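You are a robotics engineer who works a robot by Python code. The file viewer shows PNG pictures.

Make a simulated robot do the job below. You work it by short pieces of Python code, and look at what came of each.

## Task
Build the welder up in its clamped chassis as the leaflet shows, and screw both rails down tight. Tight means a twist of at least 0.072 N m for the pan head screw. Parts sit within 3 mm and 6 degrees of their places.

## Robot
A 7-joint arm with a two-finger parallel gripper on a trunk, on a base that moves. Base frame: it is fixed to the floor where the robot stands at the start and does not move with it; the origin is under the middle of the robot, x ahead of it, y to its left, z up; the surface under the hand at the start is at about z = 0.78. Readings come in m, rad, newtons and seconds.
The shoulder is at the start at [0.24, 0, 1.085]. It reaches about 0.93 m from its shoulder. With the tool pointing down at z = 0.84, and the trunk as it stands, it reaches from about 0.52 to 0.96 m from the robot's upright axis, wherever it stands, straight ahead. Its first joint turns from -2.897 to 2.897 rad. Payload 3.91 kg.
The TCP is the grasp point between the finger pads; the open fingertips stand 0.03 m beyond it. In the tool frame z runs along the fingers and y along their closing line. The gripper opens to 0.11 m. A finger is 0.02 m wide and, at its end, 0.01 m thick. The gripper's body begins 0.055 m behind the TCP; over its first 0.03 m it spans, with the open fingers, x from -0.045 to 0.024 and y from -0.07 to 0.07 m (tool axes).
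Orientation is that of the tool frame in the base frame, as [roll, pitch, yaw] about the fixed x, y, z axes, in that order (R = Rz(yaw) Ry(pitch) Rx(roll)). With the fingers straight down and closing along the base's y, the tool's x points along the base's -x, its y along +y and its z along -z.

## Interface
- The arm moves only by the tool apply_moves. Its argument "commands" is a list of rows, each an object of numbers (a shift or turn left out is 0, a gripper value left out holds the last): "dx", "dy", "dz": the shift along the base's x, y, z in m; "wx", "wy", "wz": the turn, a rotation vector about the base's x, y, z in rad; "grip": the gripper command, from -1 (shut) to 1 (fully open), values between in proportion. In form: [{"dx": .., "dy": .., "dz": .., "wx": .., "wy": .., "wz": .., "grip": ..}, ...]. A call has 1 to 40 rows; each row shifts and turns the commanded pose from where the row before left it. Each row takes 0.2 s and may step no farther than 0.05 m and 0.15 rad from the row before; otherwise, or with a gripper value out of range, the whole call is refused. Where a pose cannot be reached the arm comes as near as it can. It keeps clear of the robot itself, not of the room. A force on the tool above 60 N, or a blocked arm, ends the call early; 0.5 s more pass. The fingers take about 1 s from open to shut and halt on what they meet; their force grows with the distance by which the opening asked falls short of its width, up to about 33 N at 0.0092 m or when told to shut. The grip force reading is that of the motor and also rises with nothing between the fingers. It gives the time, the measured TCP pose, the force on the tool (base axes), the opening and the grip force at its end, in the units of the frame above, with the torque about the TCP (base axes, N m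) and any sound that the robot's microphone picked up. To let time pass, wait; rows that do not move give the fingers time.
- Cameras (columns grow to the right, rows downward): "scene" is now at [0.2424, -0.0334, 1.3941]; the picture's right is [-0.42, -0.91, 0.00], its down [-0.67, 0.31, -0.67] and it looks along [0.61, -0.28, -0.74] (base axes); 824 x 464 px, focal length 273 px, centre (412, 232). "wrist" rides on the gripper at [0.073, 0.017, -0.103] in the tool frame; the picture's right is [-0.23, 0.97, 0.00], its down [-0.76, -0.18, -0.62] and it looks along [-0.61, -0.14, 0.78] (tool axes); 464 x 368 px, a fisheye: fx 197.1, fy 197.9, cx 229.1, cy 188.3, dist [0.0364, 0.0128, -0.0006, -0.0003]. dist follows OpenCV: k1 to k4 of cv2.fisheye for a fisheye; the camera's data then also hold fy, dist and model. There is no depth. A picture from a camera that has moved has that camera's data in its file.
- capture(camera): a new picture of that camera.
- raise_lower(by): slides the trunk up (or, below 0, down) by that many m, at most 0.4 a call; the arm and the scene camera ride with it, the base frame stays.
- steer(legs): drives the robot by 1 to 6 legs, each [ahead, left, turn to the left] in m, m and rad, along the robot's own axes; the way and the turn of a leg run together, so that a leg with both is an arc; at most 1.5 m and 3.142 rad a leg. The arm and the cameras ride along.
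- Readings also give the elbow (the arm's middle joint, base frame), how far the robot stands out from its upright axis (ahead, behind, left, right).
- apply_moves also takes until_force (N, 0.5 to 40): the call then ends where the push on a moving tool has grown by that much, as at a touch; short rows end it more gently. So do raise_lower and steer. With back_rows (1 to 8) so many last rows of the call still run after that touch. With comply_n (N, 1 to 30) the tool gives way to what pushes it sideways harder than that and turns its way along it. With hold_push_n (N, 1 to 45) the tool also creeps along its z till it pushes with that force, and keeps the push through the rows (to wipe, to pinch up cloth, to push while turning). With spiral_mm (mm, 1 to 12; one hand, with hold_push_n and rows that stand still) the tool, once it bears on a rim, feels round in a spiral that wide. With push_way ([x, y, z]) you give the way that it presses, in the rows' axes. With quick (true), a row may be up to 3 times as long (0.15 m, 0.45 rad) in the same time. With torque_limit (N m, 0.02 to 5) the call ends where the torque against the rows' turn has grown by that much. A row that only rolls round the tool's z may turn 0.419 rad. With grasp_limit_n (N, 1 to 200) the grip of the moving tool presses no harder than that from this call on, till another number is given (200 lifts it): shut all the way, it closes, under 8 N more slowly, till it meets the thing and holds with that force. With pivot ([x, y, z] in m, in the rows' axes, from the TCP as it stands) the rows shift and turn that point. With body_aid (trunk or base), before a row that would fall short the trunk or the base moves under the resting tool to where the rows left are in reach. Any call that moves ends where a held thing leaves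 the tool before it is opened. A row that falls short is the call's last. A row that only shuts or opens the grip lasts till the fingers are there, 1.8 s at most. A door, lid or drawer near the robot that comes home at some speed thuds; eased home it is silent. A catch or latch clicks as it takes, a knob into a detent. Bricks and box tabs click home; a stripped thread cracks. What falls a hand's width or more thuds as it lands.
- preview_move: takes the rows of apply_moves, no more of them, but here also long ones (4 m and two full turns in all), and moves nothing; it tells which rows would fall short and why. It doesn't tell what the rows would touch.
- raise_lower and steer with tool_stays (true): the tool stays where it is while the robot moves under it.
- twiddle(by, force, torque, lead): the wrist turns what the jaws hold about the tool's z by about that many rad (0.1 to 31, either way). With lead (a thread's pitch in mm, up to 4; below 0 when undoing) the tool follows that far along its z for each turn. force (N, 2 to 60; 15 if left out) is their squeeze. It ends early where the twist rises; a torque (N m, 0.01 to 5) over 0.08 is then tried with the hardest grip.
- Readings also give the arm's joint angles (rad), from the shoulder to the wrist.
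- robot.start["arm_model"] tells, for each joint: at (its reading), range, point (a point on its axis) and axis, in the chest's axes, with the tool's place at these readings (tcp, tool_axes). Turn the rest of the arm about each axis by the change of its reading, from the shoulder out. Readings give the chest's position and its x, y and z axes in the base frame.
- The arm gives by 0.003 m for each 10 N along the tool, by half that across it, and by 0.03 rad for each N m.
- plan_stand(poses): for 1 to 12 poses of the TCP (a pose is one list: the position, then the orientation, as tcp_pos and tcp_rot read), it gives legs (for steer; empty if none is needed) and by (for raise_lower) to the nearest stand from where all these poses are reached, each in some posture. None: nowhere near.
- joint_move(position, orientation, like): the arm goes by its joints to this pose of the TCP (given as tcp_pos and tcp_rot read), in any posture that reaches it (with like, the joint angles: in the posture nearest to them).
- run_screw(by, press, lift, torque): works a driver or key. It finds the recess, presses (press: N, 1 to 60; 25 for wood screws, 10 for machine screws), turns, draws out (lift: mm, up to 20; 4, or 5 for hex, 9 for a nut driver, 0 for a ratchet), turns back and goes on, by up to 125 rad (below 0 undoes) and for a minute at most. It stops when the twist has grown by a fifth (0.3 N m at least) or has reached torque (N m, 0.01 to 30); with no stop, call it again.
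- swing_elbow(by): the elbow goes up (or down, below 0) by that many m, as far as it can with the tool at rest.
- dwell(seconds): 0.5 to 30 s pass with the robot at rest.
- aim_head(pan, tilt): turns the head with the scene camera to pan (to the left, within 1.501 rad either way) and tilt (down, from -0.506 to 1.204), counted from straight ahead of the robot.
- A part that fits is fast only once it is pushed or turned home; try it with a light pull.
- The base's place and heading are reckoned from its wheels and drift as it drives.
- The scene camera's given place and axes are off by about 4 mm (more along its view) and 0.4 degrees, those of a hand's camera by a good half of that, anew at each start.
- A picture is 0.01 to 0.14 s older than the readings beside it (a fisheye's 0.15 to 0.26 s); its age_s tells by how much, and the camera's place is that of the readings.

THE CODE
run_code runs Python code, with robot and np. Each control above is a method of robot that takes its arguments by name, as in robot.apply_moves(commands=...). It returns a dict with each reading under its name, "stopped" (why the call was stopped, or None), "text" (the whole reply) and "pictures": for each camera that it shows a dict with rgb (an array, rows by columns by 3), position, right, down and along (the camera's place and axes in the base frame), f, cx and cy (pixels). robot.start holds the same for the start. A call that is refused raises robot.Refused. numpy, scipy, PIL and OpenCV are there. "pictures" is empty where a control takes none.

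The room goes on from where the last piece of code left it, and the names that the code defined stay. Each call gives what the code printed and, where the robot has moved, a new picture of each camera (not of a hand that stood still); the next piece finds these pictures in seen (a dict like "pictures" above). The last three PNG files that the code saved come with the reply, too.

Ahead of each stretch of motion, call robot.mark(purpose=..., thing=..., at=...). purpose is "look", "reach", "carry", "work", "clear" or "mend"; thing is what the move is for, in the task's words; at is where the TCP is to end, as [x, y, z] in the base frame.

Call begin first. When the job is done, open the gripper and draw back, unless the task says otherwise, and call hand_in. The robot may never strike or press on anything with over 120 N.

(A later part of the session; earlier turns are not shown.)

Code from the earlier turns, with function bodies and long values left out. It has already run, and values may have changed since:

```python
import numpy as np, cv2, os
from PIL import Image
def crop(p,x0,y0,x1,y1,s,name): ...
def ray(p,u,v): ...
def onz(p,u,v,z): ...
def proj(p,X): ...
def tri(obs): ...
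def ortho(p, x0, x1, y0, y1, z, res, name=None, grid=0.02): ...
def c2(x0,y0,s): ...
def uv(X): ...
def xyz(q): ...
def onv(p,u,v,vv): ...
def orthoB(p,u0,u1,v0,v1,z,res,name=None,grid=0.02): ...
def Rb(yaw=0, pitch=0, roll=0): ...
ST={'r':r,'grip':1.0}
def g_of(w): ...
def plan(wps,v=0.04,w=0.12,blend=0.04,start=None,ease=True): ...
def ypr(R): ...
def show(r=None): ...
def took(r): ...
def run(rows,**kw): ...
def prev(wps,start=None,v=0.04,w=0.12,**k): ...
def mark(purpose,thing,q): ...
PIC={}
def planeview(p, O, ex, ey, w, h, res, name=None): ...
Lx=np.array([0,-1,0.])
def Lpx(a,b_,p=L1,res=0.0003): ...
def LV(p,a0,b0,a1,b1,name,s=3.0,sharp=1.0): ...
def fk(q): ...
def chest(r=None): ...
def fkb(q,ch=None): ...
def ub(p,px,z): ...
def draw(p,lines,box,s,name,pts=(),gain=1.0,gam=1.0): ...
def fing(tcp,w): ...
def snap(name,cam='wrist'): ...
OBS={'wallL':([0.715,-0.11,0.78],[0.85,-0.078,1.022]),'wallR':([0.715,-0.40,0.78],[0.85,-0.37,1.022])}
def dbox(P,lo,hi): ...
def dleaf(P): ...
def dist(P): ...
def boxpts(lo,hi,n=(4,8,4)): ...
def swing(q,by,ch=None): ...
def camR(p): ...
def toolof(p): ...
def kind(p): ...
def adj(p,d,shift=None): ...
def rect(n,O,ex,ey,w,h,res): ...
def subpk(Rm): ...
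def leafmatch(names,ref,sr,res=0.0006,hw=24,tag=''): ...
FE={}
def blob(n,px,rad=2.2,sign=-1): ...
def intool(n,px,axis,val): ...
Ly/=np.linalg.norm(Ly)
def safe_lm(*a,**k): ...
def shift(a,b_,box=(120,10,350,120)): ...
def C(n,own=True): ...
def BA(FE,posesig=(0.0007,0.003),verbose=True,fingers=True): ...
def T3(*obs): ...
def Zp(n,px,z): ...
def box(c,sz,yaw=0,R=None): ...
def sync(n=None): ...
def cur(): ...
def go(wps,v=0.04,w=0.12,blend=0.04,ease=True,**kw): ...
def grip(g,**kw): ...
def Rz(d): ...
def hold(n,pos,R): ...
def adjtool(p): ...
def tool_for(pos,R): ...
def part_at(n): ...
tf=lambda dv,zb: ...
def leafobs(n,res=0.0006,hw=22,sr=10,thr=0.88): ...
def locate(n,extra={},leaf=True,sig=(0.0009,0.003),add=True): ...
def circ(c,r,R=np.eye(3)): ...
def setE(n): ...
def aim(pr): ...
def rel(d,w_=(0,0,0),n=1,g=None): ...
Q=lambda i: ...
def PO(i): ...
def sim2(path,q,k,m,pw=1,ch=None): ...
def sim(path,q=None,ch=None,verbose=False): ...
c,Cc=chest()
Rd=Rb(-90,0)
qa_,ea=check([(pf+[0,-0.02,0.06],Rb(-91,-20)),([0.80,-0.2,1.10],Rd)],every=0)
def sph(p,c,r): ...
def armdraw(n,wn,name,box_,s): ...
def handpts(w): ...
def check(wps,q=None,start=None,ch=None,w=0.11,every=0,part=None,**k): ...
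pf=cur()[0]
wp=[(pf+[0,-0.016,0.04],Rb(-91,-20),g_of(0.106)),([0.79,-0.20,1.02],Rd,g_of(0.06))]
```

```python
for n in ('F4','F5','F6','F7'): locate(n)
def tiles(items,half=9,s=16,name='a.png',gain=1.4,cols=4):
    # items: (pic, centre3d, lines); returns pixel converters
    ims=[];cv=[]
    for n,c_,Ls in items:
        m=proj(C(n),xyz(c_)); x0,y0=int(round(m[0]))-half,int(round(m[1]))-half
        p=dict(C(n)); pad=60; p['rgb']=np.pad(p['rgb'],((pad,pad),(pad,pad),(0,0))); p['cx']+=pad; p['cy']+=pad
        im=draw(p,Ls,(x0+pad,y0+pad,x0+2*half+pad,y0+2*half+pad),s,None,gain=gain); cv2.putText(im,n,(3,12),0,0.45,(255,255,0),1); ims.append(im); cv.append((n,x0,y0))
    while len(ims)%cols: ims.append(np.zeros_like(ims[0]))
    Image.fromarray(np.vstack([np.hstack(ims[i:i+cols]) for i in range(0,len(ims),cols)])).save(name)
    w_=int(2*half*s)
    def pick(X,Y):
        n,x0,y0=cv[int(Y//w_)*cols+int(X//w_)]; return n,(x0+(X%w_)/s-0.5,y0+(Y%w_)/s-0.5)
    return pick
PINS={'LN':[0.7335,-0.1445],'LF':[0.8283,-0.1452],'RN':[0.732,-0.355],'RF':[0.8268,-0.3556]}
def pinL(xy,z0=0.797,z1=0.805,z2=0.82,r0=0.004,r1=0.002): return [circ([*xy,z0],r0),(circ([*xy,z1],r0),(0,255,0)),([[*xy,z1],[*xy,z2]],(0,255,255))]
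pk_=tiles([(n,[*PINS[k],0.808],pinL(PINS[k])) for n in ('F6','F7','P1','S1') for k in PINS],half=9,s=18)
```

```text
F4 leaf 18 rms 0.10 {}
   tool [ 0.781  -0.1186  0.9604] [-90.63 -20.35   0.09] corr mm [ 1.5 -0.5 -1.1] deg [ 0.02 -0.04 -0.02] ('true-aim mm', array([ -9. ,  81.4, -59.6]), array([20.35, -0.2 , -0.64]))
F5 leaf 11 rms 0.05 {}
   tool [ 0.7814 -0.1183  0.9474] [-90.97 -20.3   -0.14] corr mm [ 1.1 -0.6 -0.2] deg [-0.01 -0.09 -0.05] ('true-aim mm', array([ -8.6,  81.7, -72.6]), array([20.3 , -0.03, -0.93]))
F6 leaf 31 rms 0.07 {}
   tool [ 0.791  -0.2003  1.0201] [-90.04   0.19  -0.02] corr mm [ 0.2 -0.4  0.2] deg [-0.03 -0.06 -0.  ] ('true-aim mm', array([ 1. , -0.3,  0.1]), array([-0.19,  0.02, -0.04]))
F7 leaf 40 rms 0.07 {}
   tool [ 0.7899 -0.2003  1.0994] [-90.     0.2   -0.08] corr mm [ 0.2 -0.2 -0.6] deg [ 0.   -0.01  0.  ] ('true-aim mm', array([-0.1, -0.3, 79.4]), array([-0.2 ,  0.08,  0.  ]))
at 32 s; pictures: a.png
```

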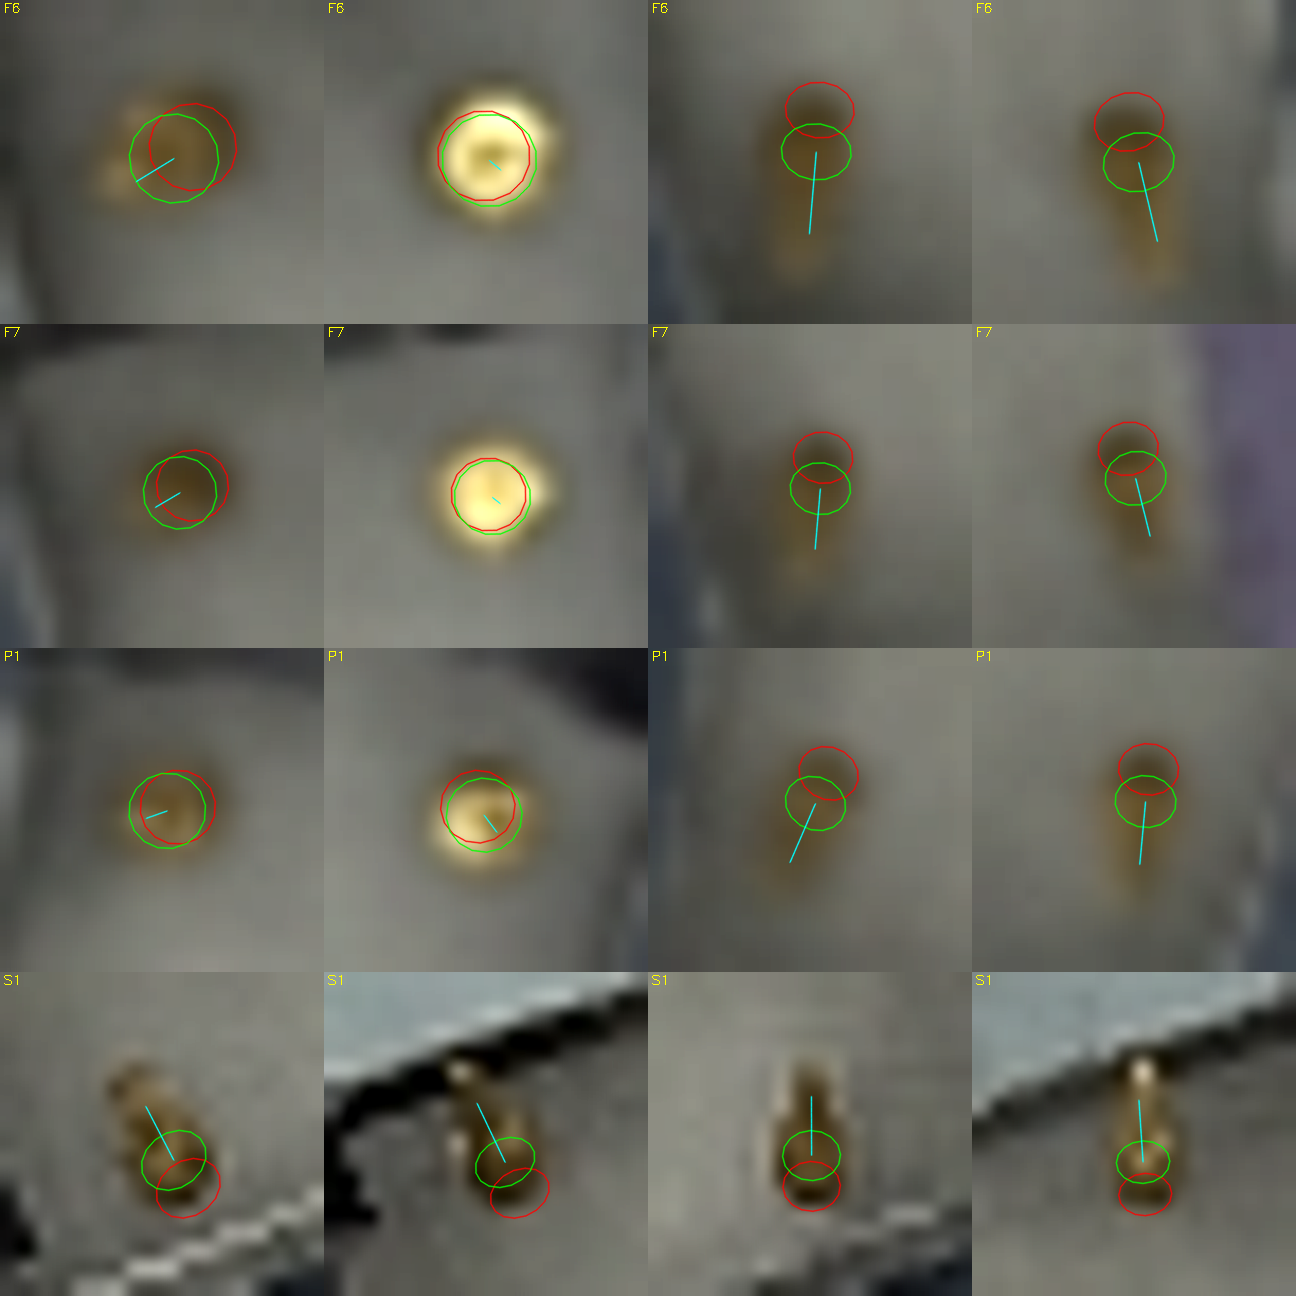

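```python
def addf(k,pick,*XY):
    FE.setdefault(k,[])
    for X,Y in XY:
        n,px=pick(X,Y); FE[k]=[o for o in FE[k] if o[0]!=n]+[(n,*px)]
addf('tipLN',pk_,(118,183),(128,1078)); addf('baseLN',pk_,(190,148),(188,485),(178,806),(183,1182))
addf('tipLF',pk_,(497,162),(500,822),(460,1072)); addf('baseLF',pk_,(487,154),(488,493),(480,808),(515,1183))
addf('tipRN',pk_,(800,262),(806,565),(782,880),(811,1072)); addf('baseRN',pk_,(812,122),(818,463),(825,782),(811,1183))
addf('tipRF',pk_,(1158,268),(1153,560),(1135,888),(1142,1072)); addf('baseRF',pk_,(1128,130),(1130,455),(1148,778),(1144,1187))
FE['drvtip'].append(('F6',*c2(100,0,5.5)(232,686)))
PX=BA(FE)
```

```text
wrist [ 3.9749  0.6844 -5.9543 -0.2343  0.6991  0.3807] 
   sd [0.3865 0.3902 0.5648 1.7473 2.0357 1.7809]
scene [ 2.1709  0.4827  2.9156 -2.0286  7.9023  9.3367] 
   sd [1.2414 1.2326 1.434  2.071  1.8369 2.0587]
shifts [] [] fing [0.6434 0.1368]
F3 tcp [ 0.7813 -0.1206  1.0125] ypr [-90.77 -19.83  -0.22] corr mm [ 1.  -0.5 -0.3] deg [-0.11  0.06  0.11]
F4 tcp [ 0.7795 -0.118   0.9616] ypr [-90.62 -20.33   0.05] corr mm [ 0.7 -0.1 -0.8] deg [0.05 0.01 0.  ]
F5 tcp [ 0.7803 -0.1177  0.9476] ypr [-90.95 -20.31  -0.24] corr mm [ 0.3 -0.1  0.1] deg [ 0.01 -0.06 -0.03]
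F6 tcp [ 0.7908 -0.1998  1.0199] ypr [-90.03   0.16  -0.08] corr mm [-0.5 -0.4  0.3] deg [-0.02 -0.04  0.08]
F7 tcp [ 0.7898 -0.2002  1.1   ] ypr [-90.     0.2   -0.09] corr mm [-0.2 -0.1 -0.4] deg [-0.01  0.06  0.04]
L1 tcp [ 0.916  -0.312   1.0395] ypr [ 0.23 37.81 -0.09] corr mm [-0.2  0.5  1. ] deg [0.18 0.01 0.05]
L2 tcp [ 0.9673 -0.1969  1.0137] ypr [-0.39 52.5   0.41] corr mm [-0.4  0.5 -0.7] deg [ 0.04  0.18 -0.09]
P1 tcp [ 0.7996 -0.1873  1.0909] ypr [-60.03  -0.26  -0.18] corr mm [ 0.3 -0.3 -0.5] deg [-0.06 -0.16 -0.01]
W1 tcp [ 0.7104 -0.2453  1.14  ] ypr [0.41 0.04 0.05] corr mm [-0.4  0.7  1. ] deg [ 0.15 -0.13  0.17]
{'F3': (28, 0.06), 'F4': (18, 0.05), 'F5': (11, 0.02), 'F6': (40, 0.1), 'F7': (46, 0.05), 'L1': (74, 0.04), 'L2': (62, 0.04), 'P1': (50, 0.09), 'S1': (15, 0.13), 'S2': (74, 0.05), 'W1': (19, 0.12)}
tool [[-0.44, -0.11], [-0.26, 0.21], [-0.68, 0.21], [-0.18, -0.84], [0.58, 0.04], [-0.41, -0.11], [0.18, 0.75], [-0.51, 0.31]]
tabLN [ 0.7264 -0.089   1.026 ] sd [0.5 0.5 0.8] {'F3': [-0.0, 0.0], 'P1': [0.1, -0.1], 'S1': [0.1, -0.2], 'W1': [-0.0, -0.1]}
tabLF [ 0.8365 -0.0901  1.0259] sd [0.6 0.4 1. ] {'F3': [0.1, -0.0], 'P1': [-0.2, -0.1], 'S1': [-0.0, 0.0]}
tabRN [ 0.725  -0.3858  1.0219] sd [1.  1.3 1.7] {'S1': [-0.0, 0.1], 'W1': [-0.0, 0.1]}
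tabRF [ 0.834  -0.3851  1.0247] sd [0.7 1.  0.8] {'L1': [0.0, -0.0], 'S1': [-0.2, -0.1], 'W1': [-0.2, -0.0]}
jigRN [ 0.704  -0.4141  0.7861] sd [1.  1.3 1.8] {'P1': [0.2, 0.1], 'S1': [-0.1, -0.1], 'W1': [-0.1, -0.6]}
jigLN [ 0.7092 -0.0555  0.786 ] sd [1.2 1.  2.7] {'S1': [0.1, 0.0], 'W1': [0.1, 0.0]}
drvtip [ 0.6228 -0.2046  0.782 ] sd [0.8 0.9 1.5] {'F6': [0.7, 0.1], 'P1': [-0.1, -0.3], 'S1': [-0.1, -0.0], 'W1': [-0.0, -0.1]}
tipLN [ 0.7331 -0.1433  0.8279] sd [0.6 0.7 1.3] {'F6': [0.0, 0.0], 'S1': [-0.0, 0.0]}
baseLN [ 0.7328 -0.1437  0.7995] sd [0.6 0.7 1.4] {'F6': [-0.1, -0.2], 'F7': [0.1, -0.0], 'P1': [-0.1, 0.1], 'S1': [0.1, -0.1]}
tipLF [ 0.8269 -0.1435  0.829 ] sd [0.6 0.6 1.7] {'F6': [-0.0, 0.0], 'P1': [0.1, 0.5], 'S1': [-0.3, 0.2]}
baseLF [ 0.8276 -0.1444  0.8001] sd [0.6 0.6 1.6] {'F6': [-0.1, -0.0], 'F7': [0.1, 0.0], 'P1': [0.0, 0.0], 'S1': [-0.0, 0.0]}
tipRN [ 0.731  -0.3538  0.8261] sd [0.8 1.  1.4] {'F6': [0.0, -0.1], 'F7': [0.1, 0.2], 'P1': [-0.1, 0.1], 'S1': [-0.2, 0.2]}
baseRN [ 0.7307 -0.3543  0.7995] sd [0.8 1.  1.5] {'F6': [0.0, -0.1], 'F7': [-0.0, 0.1], 'P1': [-0.1, -0.1], 'S1': [0.1, -0.2]}
tipRF [ 0.8258 -0.3554  0.8253] sd [0.8 1.  1.5] {'F6': [0.1, 0.2], 'F7': [-0.0, -0.1], 'P1': [0.1, 0.0], 'S1': [-0.1, 0.4]}
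baseRF [ 0.826  -0.355   0.7992] sd [0.8 1.  1.5] {'F6': [0.1, 0.0], 'F7': [-0.1, 0.0], 'P1': [0.0, -0.1], 'S1': [0.0, -0.0]}
at 32 s; pictures: none, as the robot has not moved
```

```python
ST['stand']=1; ST['shift']=None
_snap0=snap
def snap(name,cam='wrist'):
    p=_snap0(name,cam); p['stand']=ST['stand']; p['shift']=None if ST['shift'] is None else ST['shift'].copy(); return p
mark("reach","yellow insulating sheet",[0.79,-0.47,1.10])
took(robot.steer(legs=[[0.0,-0.27,0.0]])); ST['cmd']=None; ST['stand']=2
B1=sync('B1'); S5=snap('S5','scene'); print(chest()[0])
orthoB(C('S5'),0.55,1.25,-0.85,-0.35,0.779,0.0006,'a.png',0.05)
orthoB(C('B1'),0.55,1.25,-0.85,-0.35,0.779,0.0006,'b.png',0.05);
```

```text
t 38.3 tcp [ 0.7908 -0.4596  1.1013] ypr [-89.99   0.11  -0.03] F [-0.3  0.2  1. ] T [-0.    0.01  0.01] w 0.06 ff 0.0 stop stopped in leg 1: the robot was blocked (the scanner: something stands in an arm's way); the commanded pose is now the measured one
   q [1.182, 1.772, -1.281, 2.108, -1.246, 1.712, -0.585] elbow [ 0.5684 -0.7332  1.2439] trunk [-0.678, 0.005]
   >> stops so far: 1
   >> stopped in leg 1: the robot was blocked (the scanner: something stands in an arm's way); the commanded pose is now the measured one
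[ 0.301  -0.4271  1.1626]
at 38 s; pictures: scene, wrist, a.png, b.png
```

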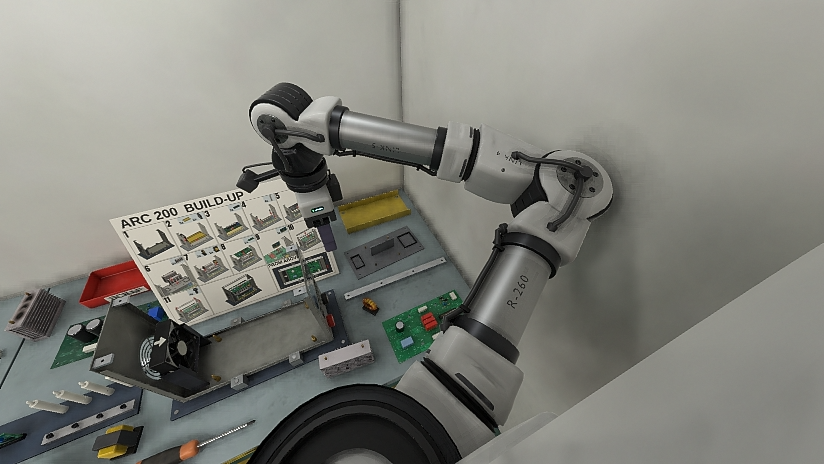

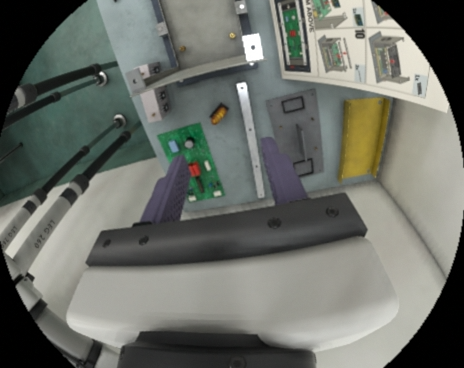

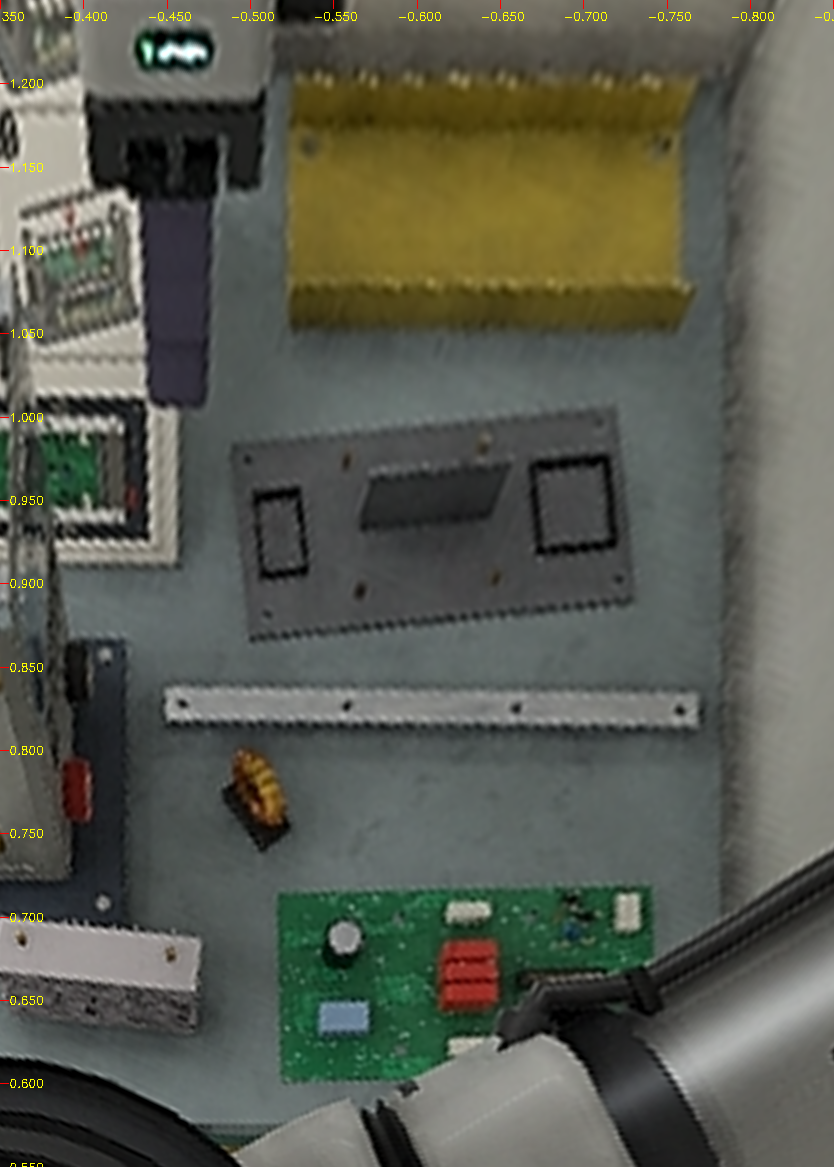

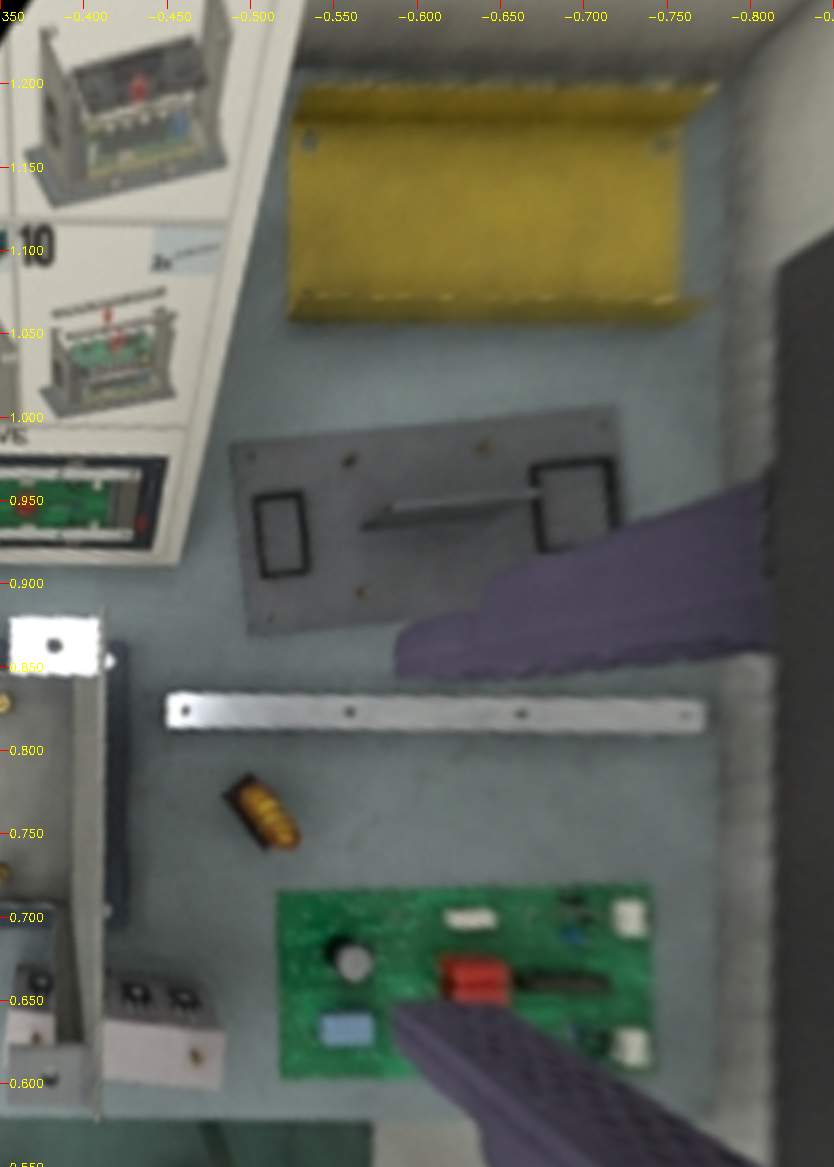

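```python
draw(C('S5'),[],(380,0,440,230),5,'a.png',gain=1.3); draw(C('S4'),[],(440,0,510,190),6,'b.png',gain=1.3)
def corner_line(n,x0,x1,rows):
    g_=cv2.GaussianBlur(cv2.cvtColor(PIC[n]['rgb'],cv2.COLOR_RGB2GRAY).astype(float),(0,0),1.2); return [(x0+int(np.argmin(g_[y,x0:x1]-cv2.blur(g_,(11,1))[y,x0:x1])),y) for y in rows]
a5=corner_line('S5',390,415,[5,25,45,65,85,105]); a4=corner_line('S4',455,500,[10,30,50,70,90,110,130]); print(a5,a4)
def az(n,pxs):
    p=C(n); d=np.array([uv(ray(p,*x))[:2] for x in pxs]); d/=np.linalg.norm(d,axis=1,keepdims=True); print(np.degrees(np.arctan2(d[:,1],d[:,0]))); return uv(p['position'])[:2],np.median(d,0)
o1,d1=az('S5',a5); o2,d2=az('S4',a4); t_=np.linalg.solve(np.c_[d1,-d2],o2-o1); print('corner',o1+t_[0]*d1)
print(ST['r']['stands out'],ST['r']['robot x, y, heading'])
```

```text
[(398, 5), (398, 25), (399, 45), (399, 65), (400, 85), (400, 105)] [(483, 10), (480, 30), (477, 50), (474, 70), (471, 90), (468, 110), (465, 130)]
[-22.623  -22.5213 -22.5881 -22.4749 -22.5461 -22.4185]
[-36.5128 -36.5172 -36.522  -36.5273 -36.5332 -36.5397 -36.5469]
corner [ 1.1949 -0.79  ]
[0.686, 0.34, 0.34, 0.38] [0.1096, -0.4446, -0.107]
at 38 s; pictures: a.png, b.png
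```

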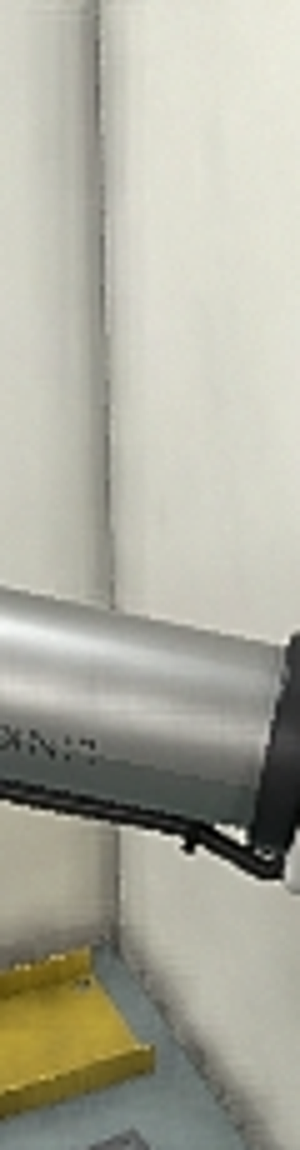

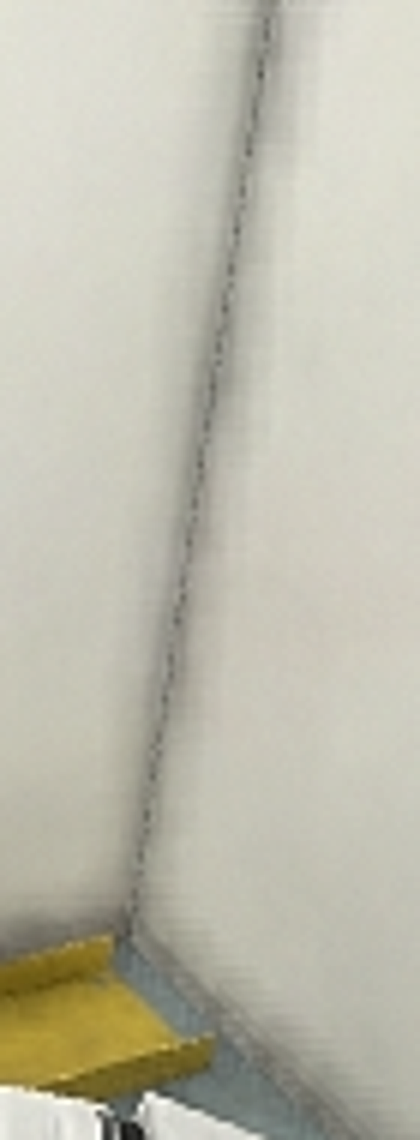

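```python
OBS['side']=([-1,-1.2,0],[2,-0.797,2.5]); OBS['back']=([1.20,-1,0],[1.4,1,2.5])
LO=np.array([1.017,-0.04,0.9696])-Ly*0.09
def dleaf(P):
    a=np.clip((P-LO)@Lx,0,0.42); b_=np.clip((P-LO)@Ly,0,0.31)
    return np.linalg.norm(P-(LO+a[:,None]*Lx+b_[:,None]*Ly),axis=1)
Rs=Rb(-90.6,0); gs=np.array([1.0545,-0.646,0.8175])
wp=[([0.90,-0.49,1.09],Rs,g_of(0.05)),([1.01,-0.60,1.02],Rs,g_of(0.03)),(gs+[0,0,0.12],Rs),(gs+[0,0,0.06],Rs)]
check(wp+[(gs,Rs)],every=1,w=0.04); prev(wp+[(gs,Rs)])
```

```text
0 [ 0.8071 -0.4629  1.0997] [ 1.17  1.79 -1.31  2.06 -1.25  1.7  -0.62] el [ 0.573 -0.733  1.249] err 0.0000 {'up': 0.004, 'fore': 0.036}
1 [ 0.836  -0.4713  1.0967] [ 1.13  1.8  -1.35  1.96 -1.28  1.69 -0.68] el [ 0.584 -0.726  1.25 ] err 0.0000 {'up': 0.011, 'fore': 0.04}
2 [ 0.872  -0.4822  1.0927] [ 1.08  1.8  -1.39  1.84 -1.3   1.68 -0.76] el [ 0.6   -0.716  1.25 ] err 0.0000 {'up': 0.021}
3 [ 0.9037 -0.4979  1.0845] [ 1.04  1.79 -1.43  1.72 -1.33  1.67 -0.84] el [ 0.612 -0.708  1.246] err 0.0000 {'up': 0.029}
4 [ 0.9301 -0.5201  1.0709] [ 1.01  1.77 -1.47  1.61 -1.37  1.66 -0.93] el [ 0.621 -0.704  1.238] err 0.0000 {'up': 0.033}
5 [ 0.9545 -0.5445  1.0553] [ 0.98  1.75 -1.51  1.5  -1.4   1.64 -1.02] el [ 0.629 -0.699  1.228] err 0.0000 {'up': 0.038}
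6 [ 0.9789 -0.5689  1.0398] [ 0.95  1.72 -1.54  1.38 -1.43  1.63 -1.11] el [ 0.64  -0.692  1.218] err 0.0000 {}
7 [ 1.0021 -0.5922  1.0222] [ 0.9   1.69 -1.57  1.24 -1.45  1.61 -1.21] el [ 0.652 -0.683  1.207] err 0.0000 {}
8 [ 1.0215 -0.6119  0.9979] [ 0.86  1.66 -1.59  1.11 -1.48  1.59 -1.3 ] el [ 0.665 -0.672  1.193] err 0.0000 {}
9 [ 1.0379 -0.6289  0.9682] [ 0.81  1.61 -1.62  0.98 -1.51  1.55 -1.38] el [ 0.677 -0.659  1.177] err 0.0000 {}
10 [ 1.0515 -0.6429  0.934 ] [ 0.75  1.56 -1.64  0.84 -1.53  1.51 -1.46] el [ 0.69  -0.644  1.158] err 0.0001 {}
11 [ 1.0545 -0.646   0.9008] [ 0.73  1.52 -1.66  0.79 -1.55  1.47 -1.49] el [ 0.695 -0.637  1.141] err 0.0000 {}
12 [ 1.0545 -0.646   0.8629] [ 0.71  1.47 -1.68  0.75 -1.56  1.42 -1.51] el [ 0.697 -0.63   1.121] err 0.0000 {}
13 [ 1.0545 -0.646   0.8326] [ 0.69  1.42 -1.69  0.7  -1.58  1.38 -1.53] el [ 0.7   -0.622  1.106] err 0.0000 {}
14 [ 1.0545 -0.646   0.8175] [ 0.67  1.4  -1.69  0.67 -1.58  1.36 -1.54] el [ 0.702 -0.616  1.098] err 0.0000 {}
rows 15 min {'up': 0.004, 'fore': 0.036, 'wrist': 0.101, 'fing': 0.068, 'body': 0.075, 'cam': 0.065} maxerr 0.0001 qend [ 0.67  1.4  -1.69  0.67 -1.58  1.36 -1.54] el [ 0.702 -0.616  1.098]
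15 rows: every row is in reach
at 38 s; pictures: scene, wrist
```

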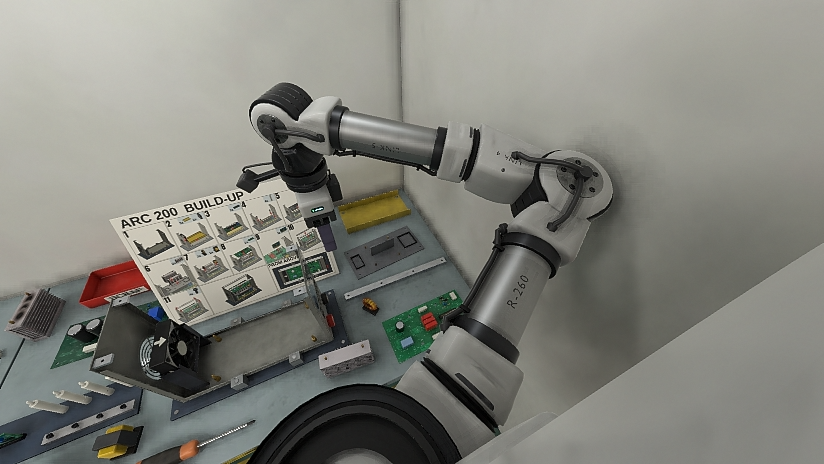

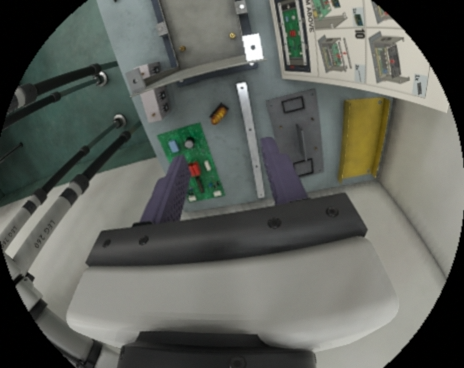

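```python
wp=[([0.88,-0.455,1.095],Rs,g_of(0.05)),([1.0,-0.58,1.03],Rs,g_of(0.03)),(gs+[0,0,0.13],Rs),(gs+[0,0,0.075],Rs)]
mark("reach","yellow insulating sheet",gs)
go(wp)
B2=sync('B2')
orthoB(C('B2'),0.86,1.21,-0.79,-0.46,0.78,0.0003,'a.png',0.02);
```

```text
t 41.2 tcp [ 1.0519 -0.6457  0.8915] ypr [-90.56  -0.06   0.09] F [-0.2 -0.5 -0.2] T [-0.01 -0.   -0.01] w 0.0297 ff 0.1 stop None
   q [0.737, 1.491, -1.63, 0.803, -1.587, 1.471, -1.482] elbow [ 0.6932 -0.6397  1.1315] trunk [-0.678, 0.005]
   >> joints allow a turn about the tool's z of: [4.363, -1.396]
   >> stops so far: 1
   reading - aim mm [-2.6  0.3 -1. ] deg [ 0.06 -0.09  0.04]
at 41 s; pictures: scene, wrist, a.png
```

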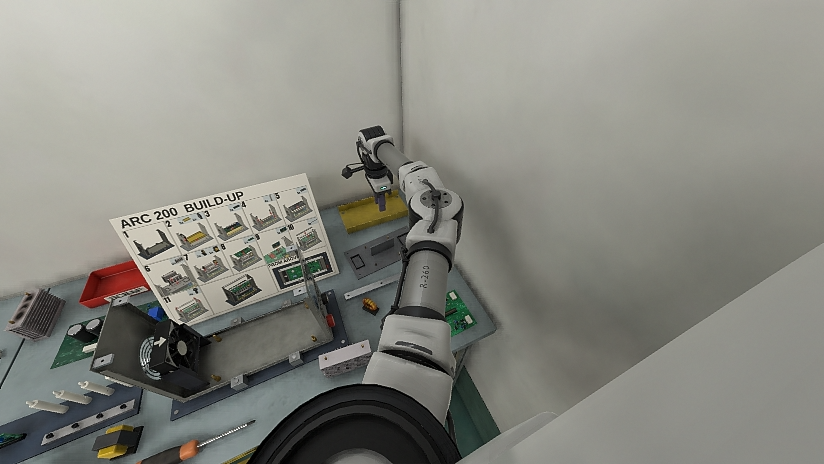

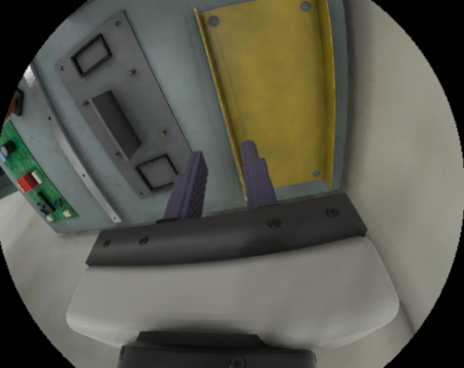

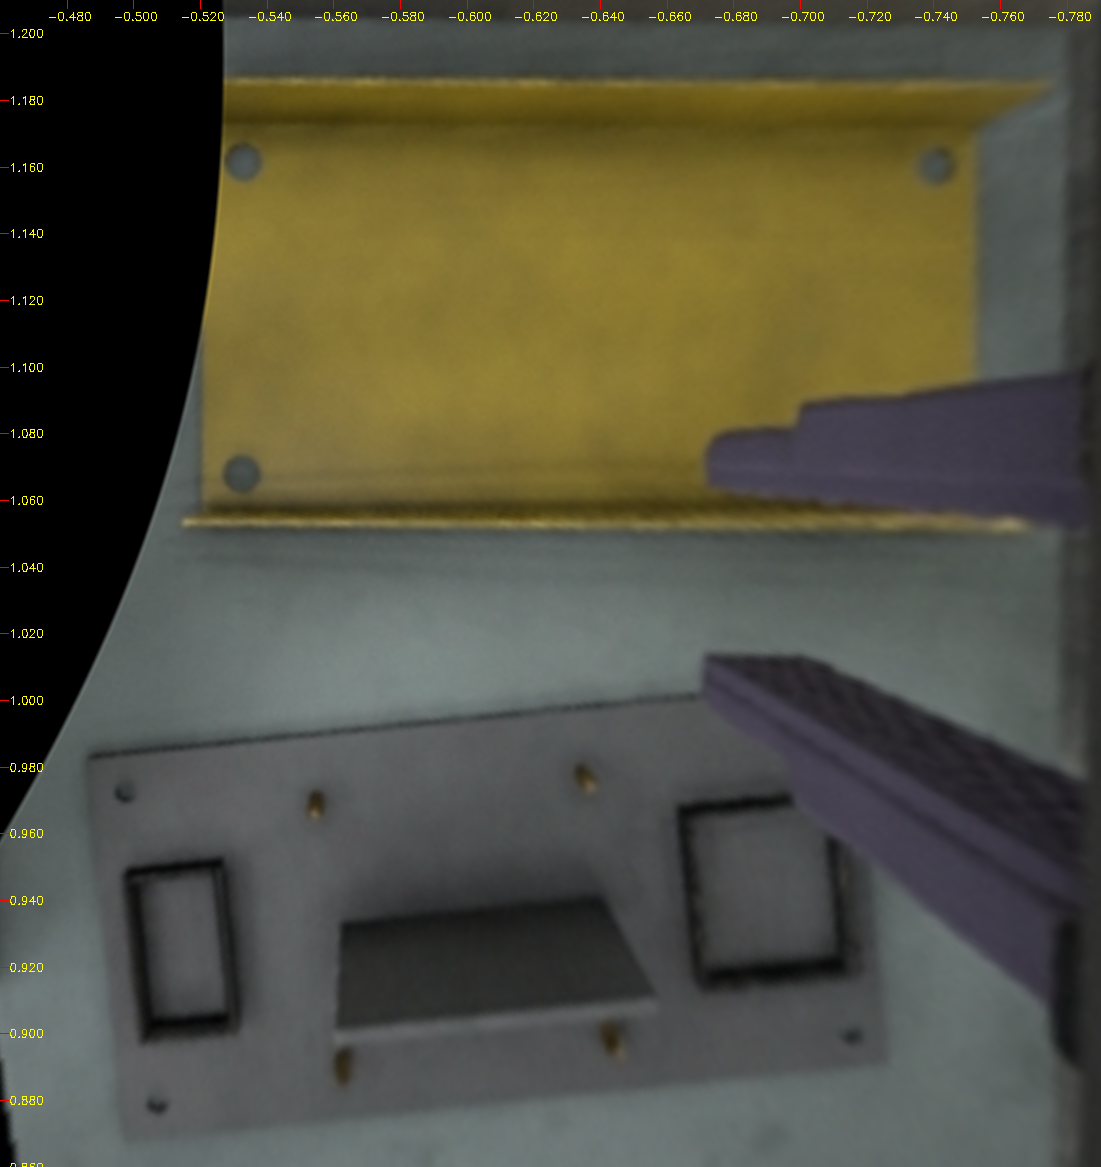

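```python
setE('B2'); print(toolof(PIC['B2'])[0])
Rs=Rb(-90.3,0); gs=np.array([1.0555,-0.642,0.8208])
mark("reach","yellow insulating sheet",gs)
a_=aim((gs,Rs))
go([(a_[0]+[0,0,0.03],a_[1],g_of(0.02)),a_],v=0.025)
grip(-1,grasp_limit_n=25)
B3=sync('B3')
orthoB(C('B3'),0.98,1.21,-0.74,-0.50,0.779,0.00022,'a.png',0.02);
```

```text
E [-2.5  2.6 -1. ] [ 0.05 -0.06 -0.  ]
[ 1.052  -0.6434  0.8915]
t 42.8 tcp [ 1.0576 -0.6442  0.8212] ypr [-90.33  -0.11   0.15] F [-0.3  0.6  0. ] T [0. 0. 0.] w 0.0199 ff 0.0 stop None
   q [0.661, 1.393, -1.658, 0.648, -1.607, 1.377, -1.557] elbow [ 0.7041 -0.6137  1.0975] trunk [-0.678, 0.005]
   >> joints allow a turn about the tool's z of: [4.538, -1.396]
   >> stops so far: 1
   reading - aim mm [-0.5  0.4 -0.6] deg [ 0.16 -0.21 -0.03]
t 44.0 tcp [ 1.0576 -0.6443  0.8212] ypr [-90.33  -0.11   0.15] F [ 0.2  0.2 -0.3] T [0.   0.   0.02] w 0.0005 ff 32.6 stop None
   q [0.661, 1.395, -1.658, 0.648, -1.607, 1.377, -1.557] elbow [ 0.7041 -0.6137  1.0975] trunk [-0.678, 0.005]
   >> mean force: [-0.5, 0.12, -0.11]
   >> joints allow a turn about the tool's z of: [4.538, -1.396]
   >> stops so far: 1
at 44 s; pictures: scene, wrist, a.png
```

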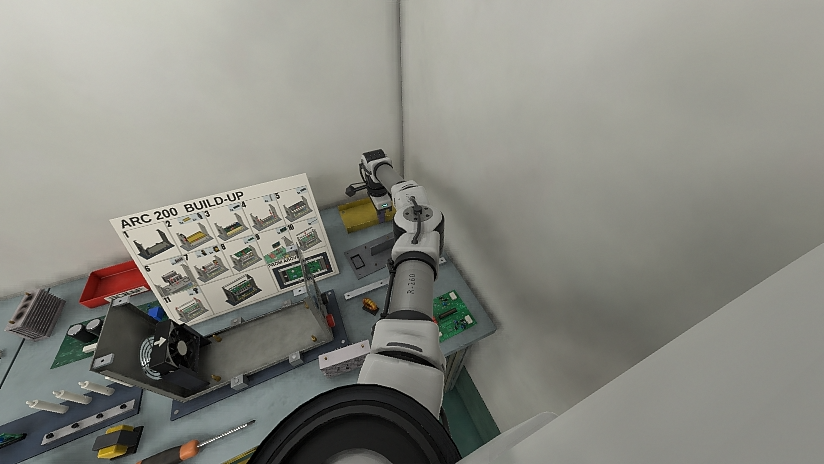

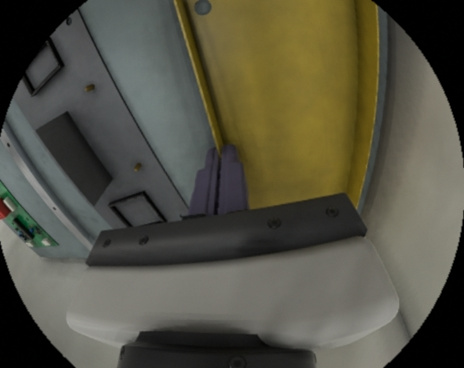

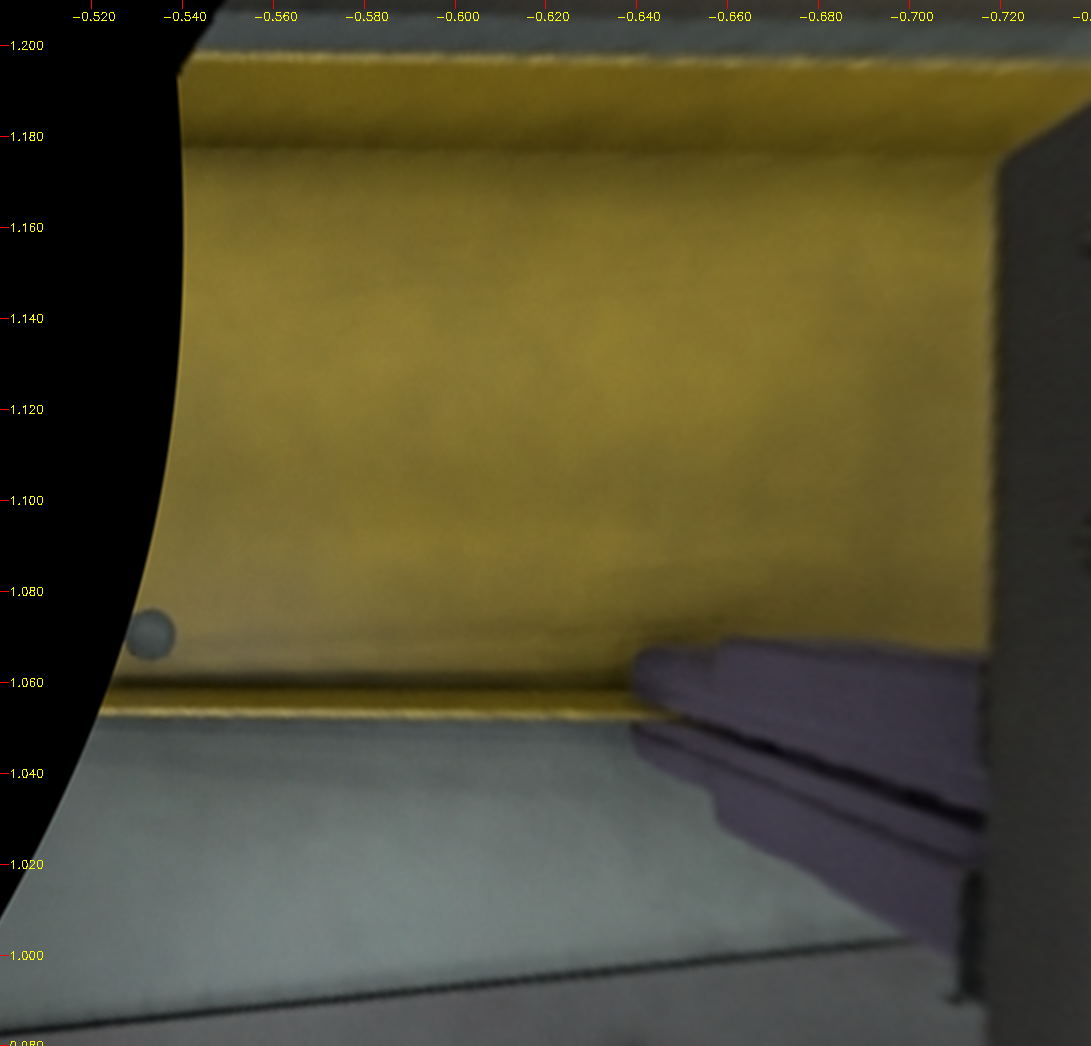

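```python
hLN=np.array([1.0705,-0.533,0.7795]); Rsh=Rz(-0.4)
print(hold('B3',hLN+Rsh@[0.047,-0.105,0],Rsh))
shp=boxpts([-0.061,-0.118,0],[0.061,0.118,0.024],(9,17,2))
p0=ST['cmd'][0]
wp=[(p0+[-0.003,0,0.07],Rs),([1.0,-0.63,1.04],Rs),([0.95,-0.54,1.13],Rs),([0.93,-0.50,1.135],Rs)]
q_,e_=check(wp,every=2,w=0.002,part=shp)
mark("carry","yellow insulating sheet",[0.719,-0.254,0.842])
go(wp)
B4=sync('B4'); print(shift(PIC['B3'],PIC['B4'],(190,0,350,110)))
```

```text
(array([0.0059, 0.0595, 0.0409]), array([[-0.001 ,  1.    ,  0.002 ],
       [ 1.    ,  0.001 ,  0.0004],
       [ 0.0004,  0.002 , -1.    ]]))
0 [ 1.0573 -0.6446  0.8376] [ 0.68  1.42 -1.65  0.68 -1.6   1.4  -1.54] el [ 0.702 -0.618  1.105] err 0.0000 {'part': 0.021}
2 [ 1.0488 -0.6429  0.9055] [ 0.76  1.51 -1.63  0.85 -1.58  1.49 -1.46] el [ 0.688 -0.645  1.14 ] err 0.0001 {'part': 0.026}
4 [ 1.0218 -0.6358  0.9812] [ 0.87  1.62 -1.58  1.07 -1.53  1.59 -1.36] el [ 0.662 -0.676  1.179] err 0.0000 {}
6 [ 0.9941 -0.6175  1.0495] [ 0.94  1.71 -1.51  1.22 -1.46  1.67 -1.26] el [ 0.642 -0.691  1.214] err 0.0000 {'part': 0.034}
8 [ 0.9653 -0.5675  1.1025] [ 0.97  1.79 -1.46  1.38 -1.37  1.72 -1.11] el [ 0.631 -0.692  1.246] err 0.0000 {'part': 0.001}
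10 [ 0.937  -0.514   1.1332] [ 0.97  1.86 -1.42  1.52 -1.28  1.73 -0.96] el [ 0.627 -0.687  1.272] err 0.0000 {}
11 [ 0.93  -0.5    1.135] [ 0.97  1.87 -1.42  1.55 -1.27  1.72 -0.92] el [ 0.627 -0.686  1.275] err 0.0000 {}
rows 12 min {'up': 0.044, 'fore': 0.044, 'wrist': 0.098, 'fing': 0.124, 'body': 0.072, 'cam': 0.076, 'part': 0.001} maxerr 0.0001 qend [ 0.97  1.87 -1.42  1.55 -1.27  1.72 -0.92] el [ 0.627 -0.686  1.275]
t 46.8 tcp [ 0.9281 -0.5013  1.1346] ypr [-90.39  -0.06   0.09] F [ 0.4  0.  -1.3] T [-0.02  0.04 -0.03] w 0.0005 ff 33.2 stop None
   q [0.965, 1.826, -1.368, 1.564, -1.312, 1.766, -0.904] elbow [ 0.6301 -0.6915  1.2581] trunk [-0.678, 0.005]
   >> joints allow a turn about the tool's z of: [4.014, -2.094]
   >> stops so far: 1
   reading - aim mm [-1.9 -1.3 -0.4] deg [ 0.06 -0.09 -0.09]
(array([-0.4723, -0.0511], dtype=float32), 0.821477994569434)
at 47 s; pictures: scene, wrist
```

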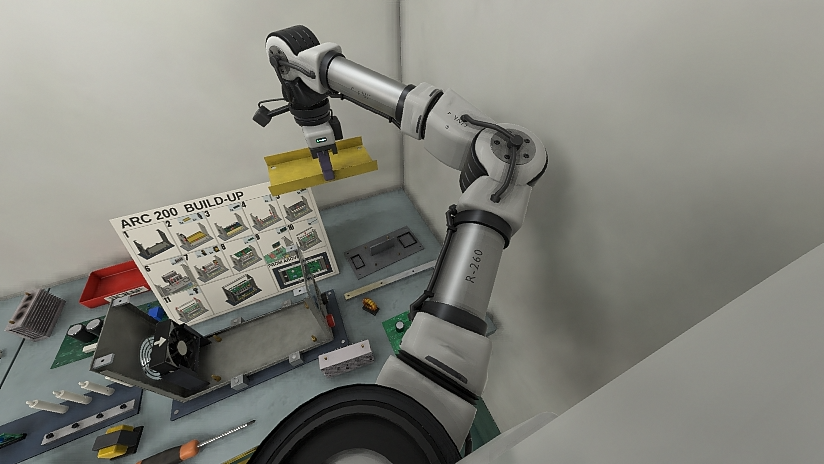

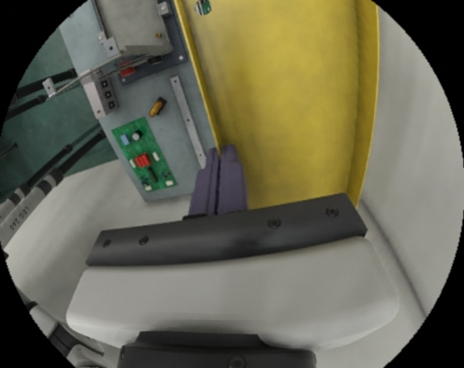

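```python
S6=snap('S6','scene'); print('leaflet',shift(PIC['S5'],S6,(130,215,320,320)),'bench',shift(PIC['S5'],S6,(20,330,330,400)))
a=draw(C('B3'),[],(170,0,230,40),12,None); b_=draw(C('B4'),[],(170,0,230,40),12,None); a2=draw(C('B3'),[],(335,60,395,100),12,None); b2=draw(C('B4'),[],(335,60,395,100),12,None)
Image.fromarray(np.vstack([np.hstack([a,b_]),np.hstack([a2,b2])])).save('a.png')
pp,pR=part_at('B4'); draw(C('S6'),box(pp+pR@[0,0,0.012],[.121,.234,.024],R=pR),(250,120,390,210),9,'b.png')
draw(C('B4'),[],(80,30,210,190),7,'c.png');
```

```text
leaflet (array([0.0468, 0.0045], dtype=float32), 0.9728951855789181) bench (array([ 0.0607, -0.0312], dtype=float32), 0.9993369284292294)
at 47 s; pictures: a.png, b.png, c.png
```

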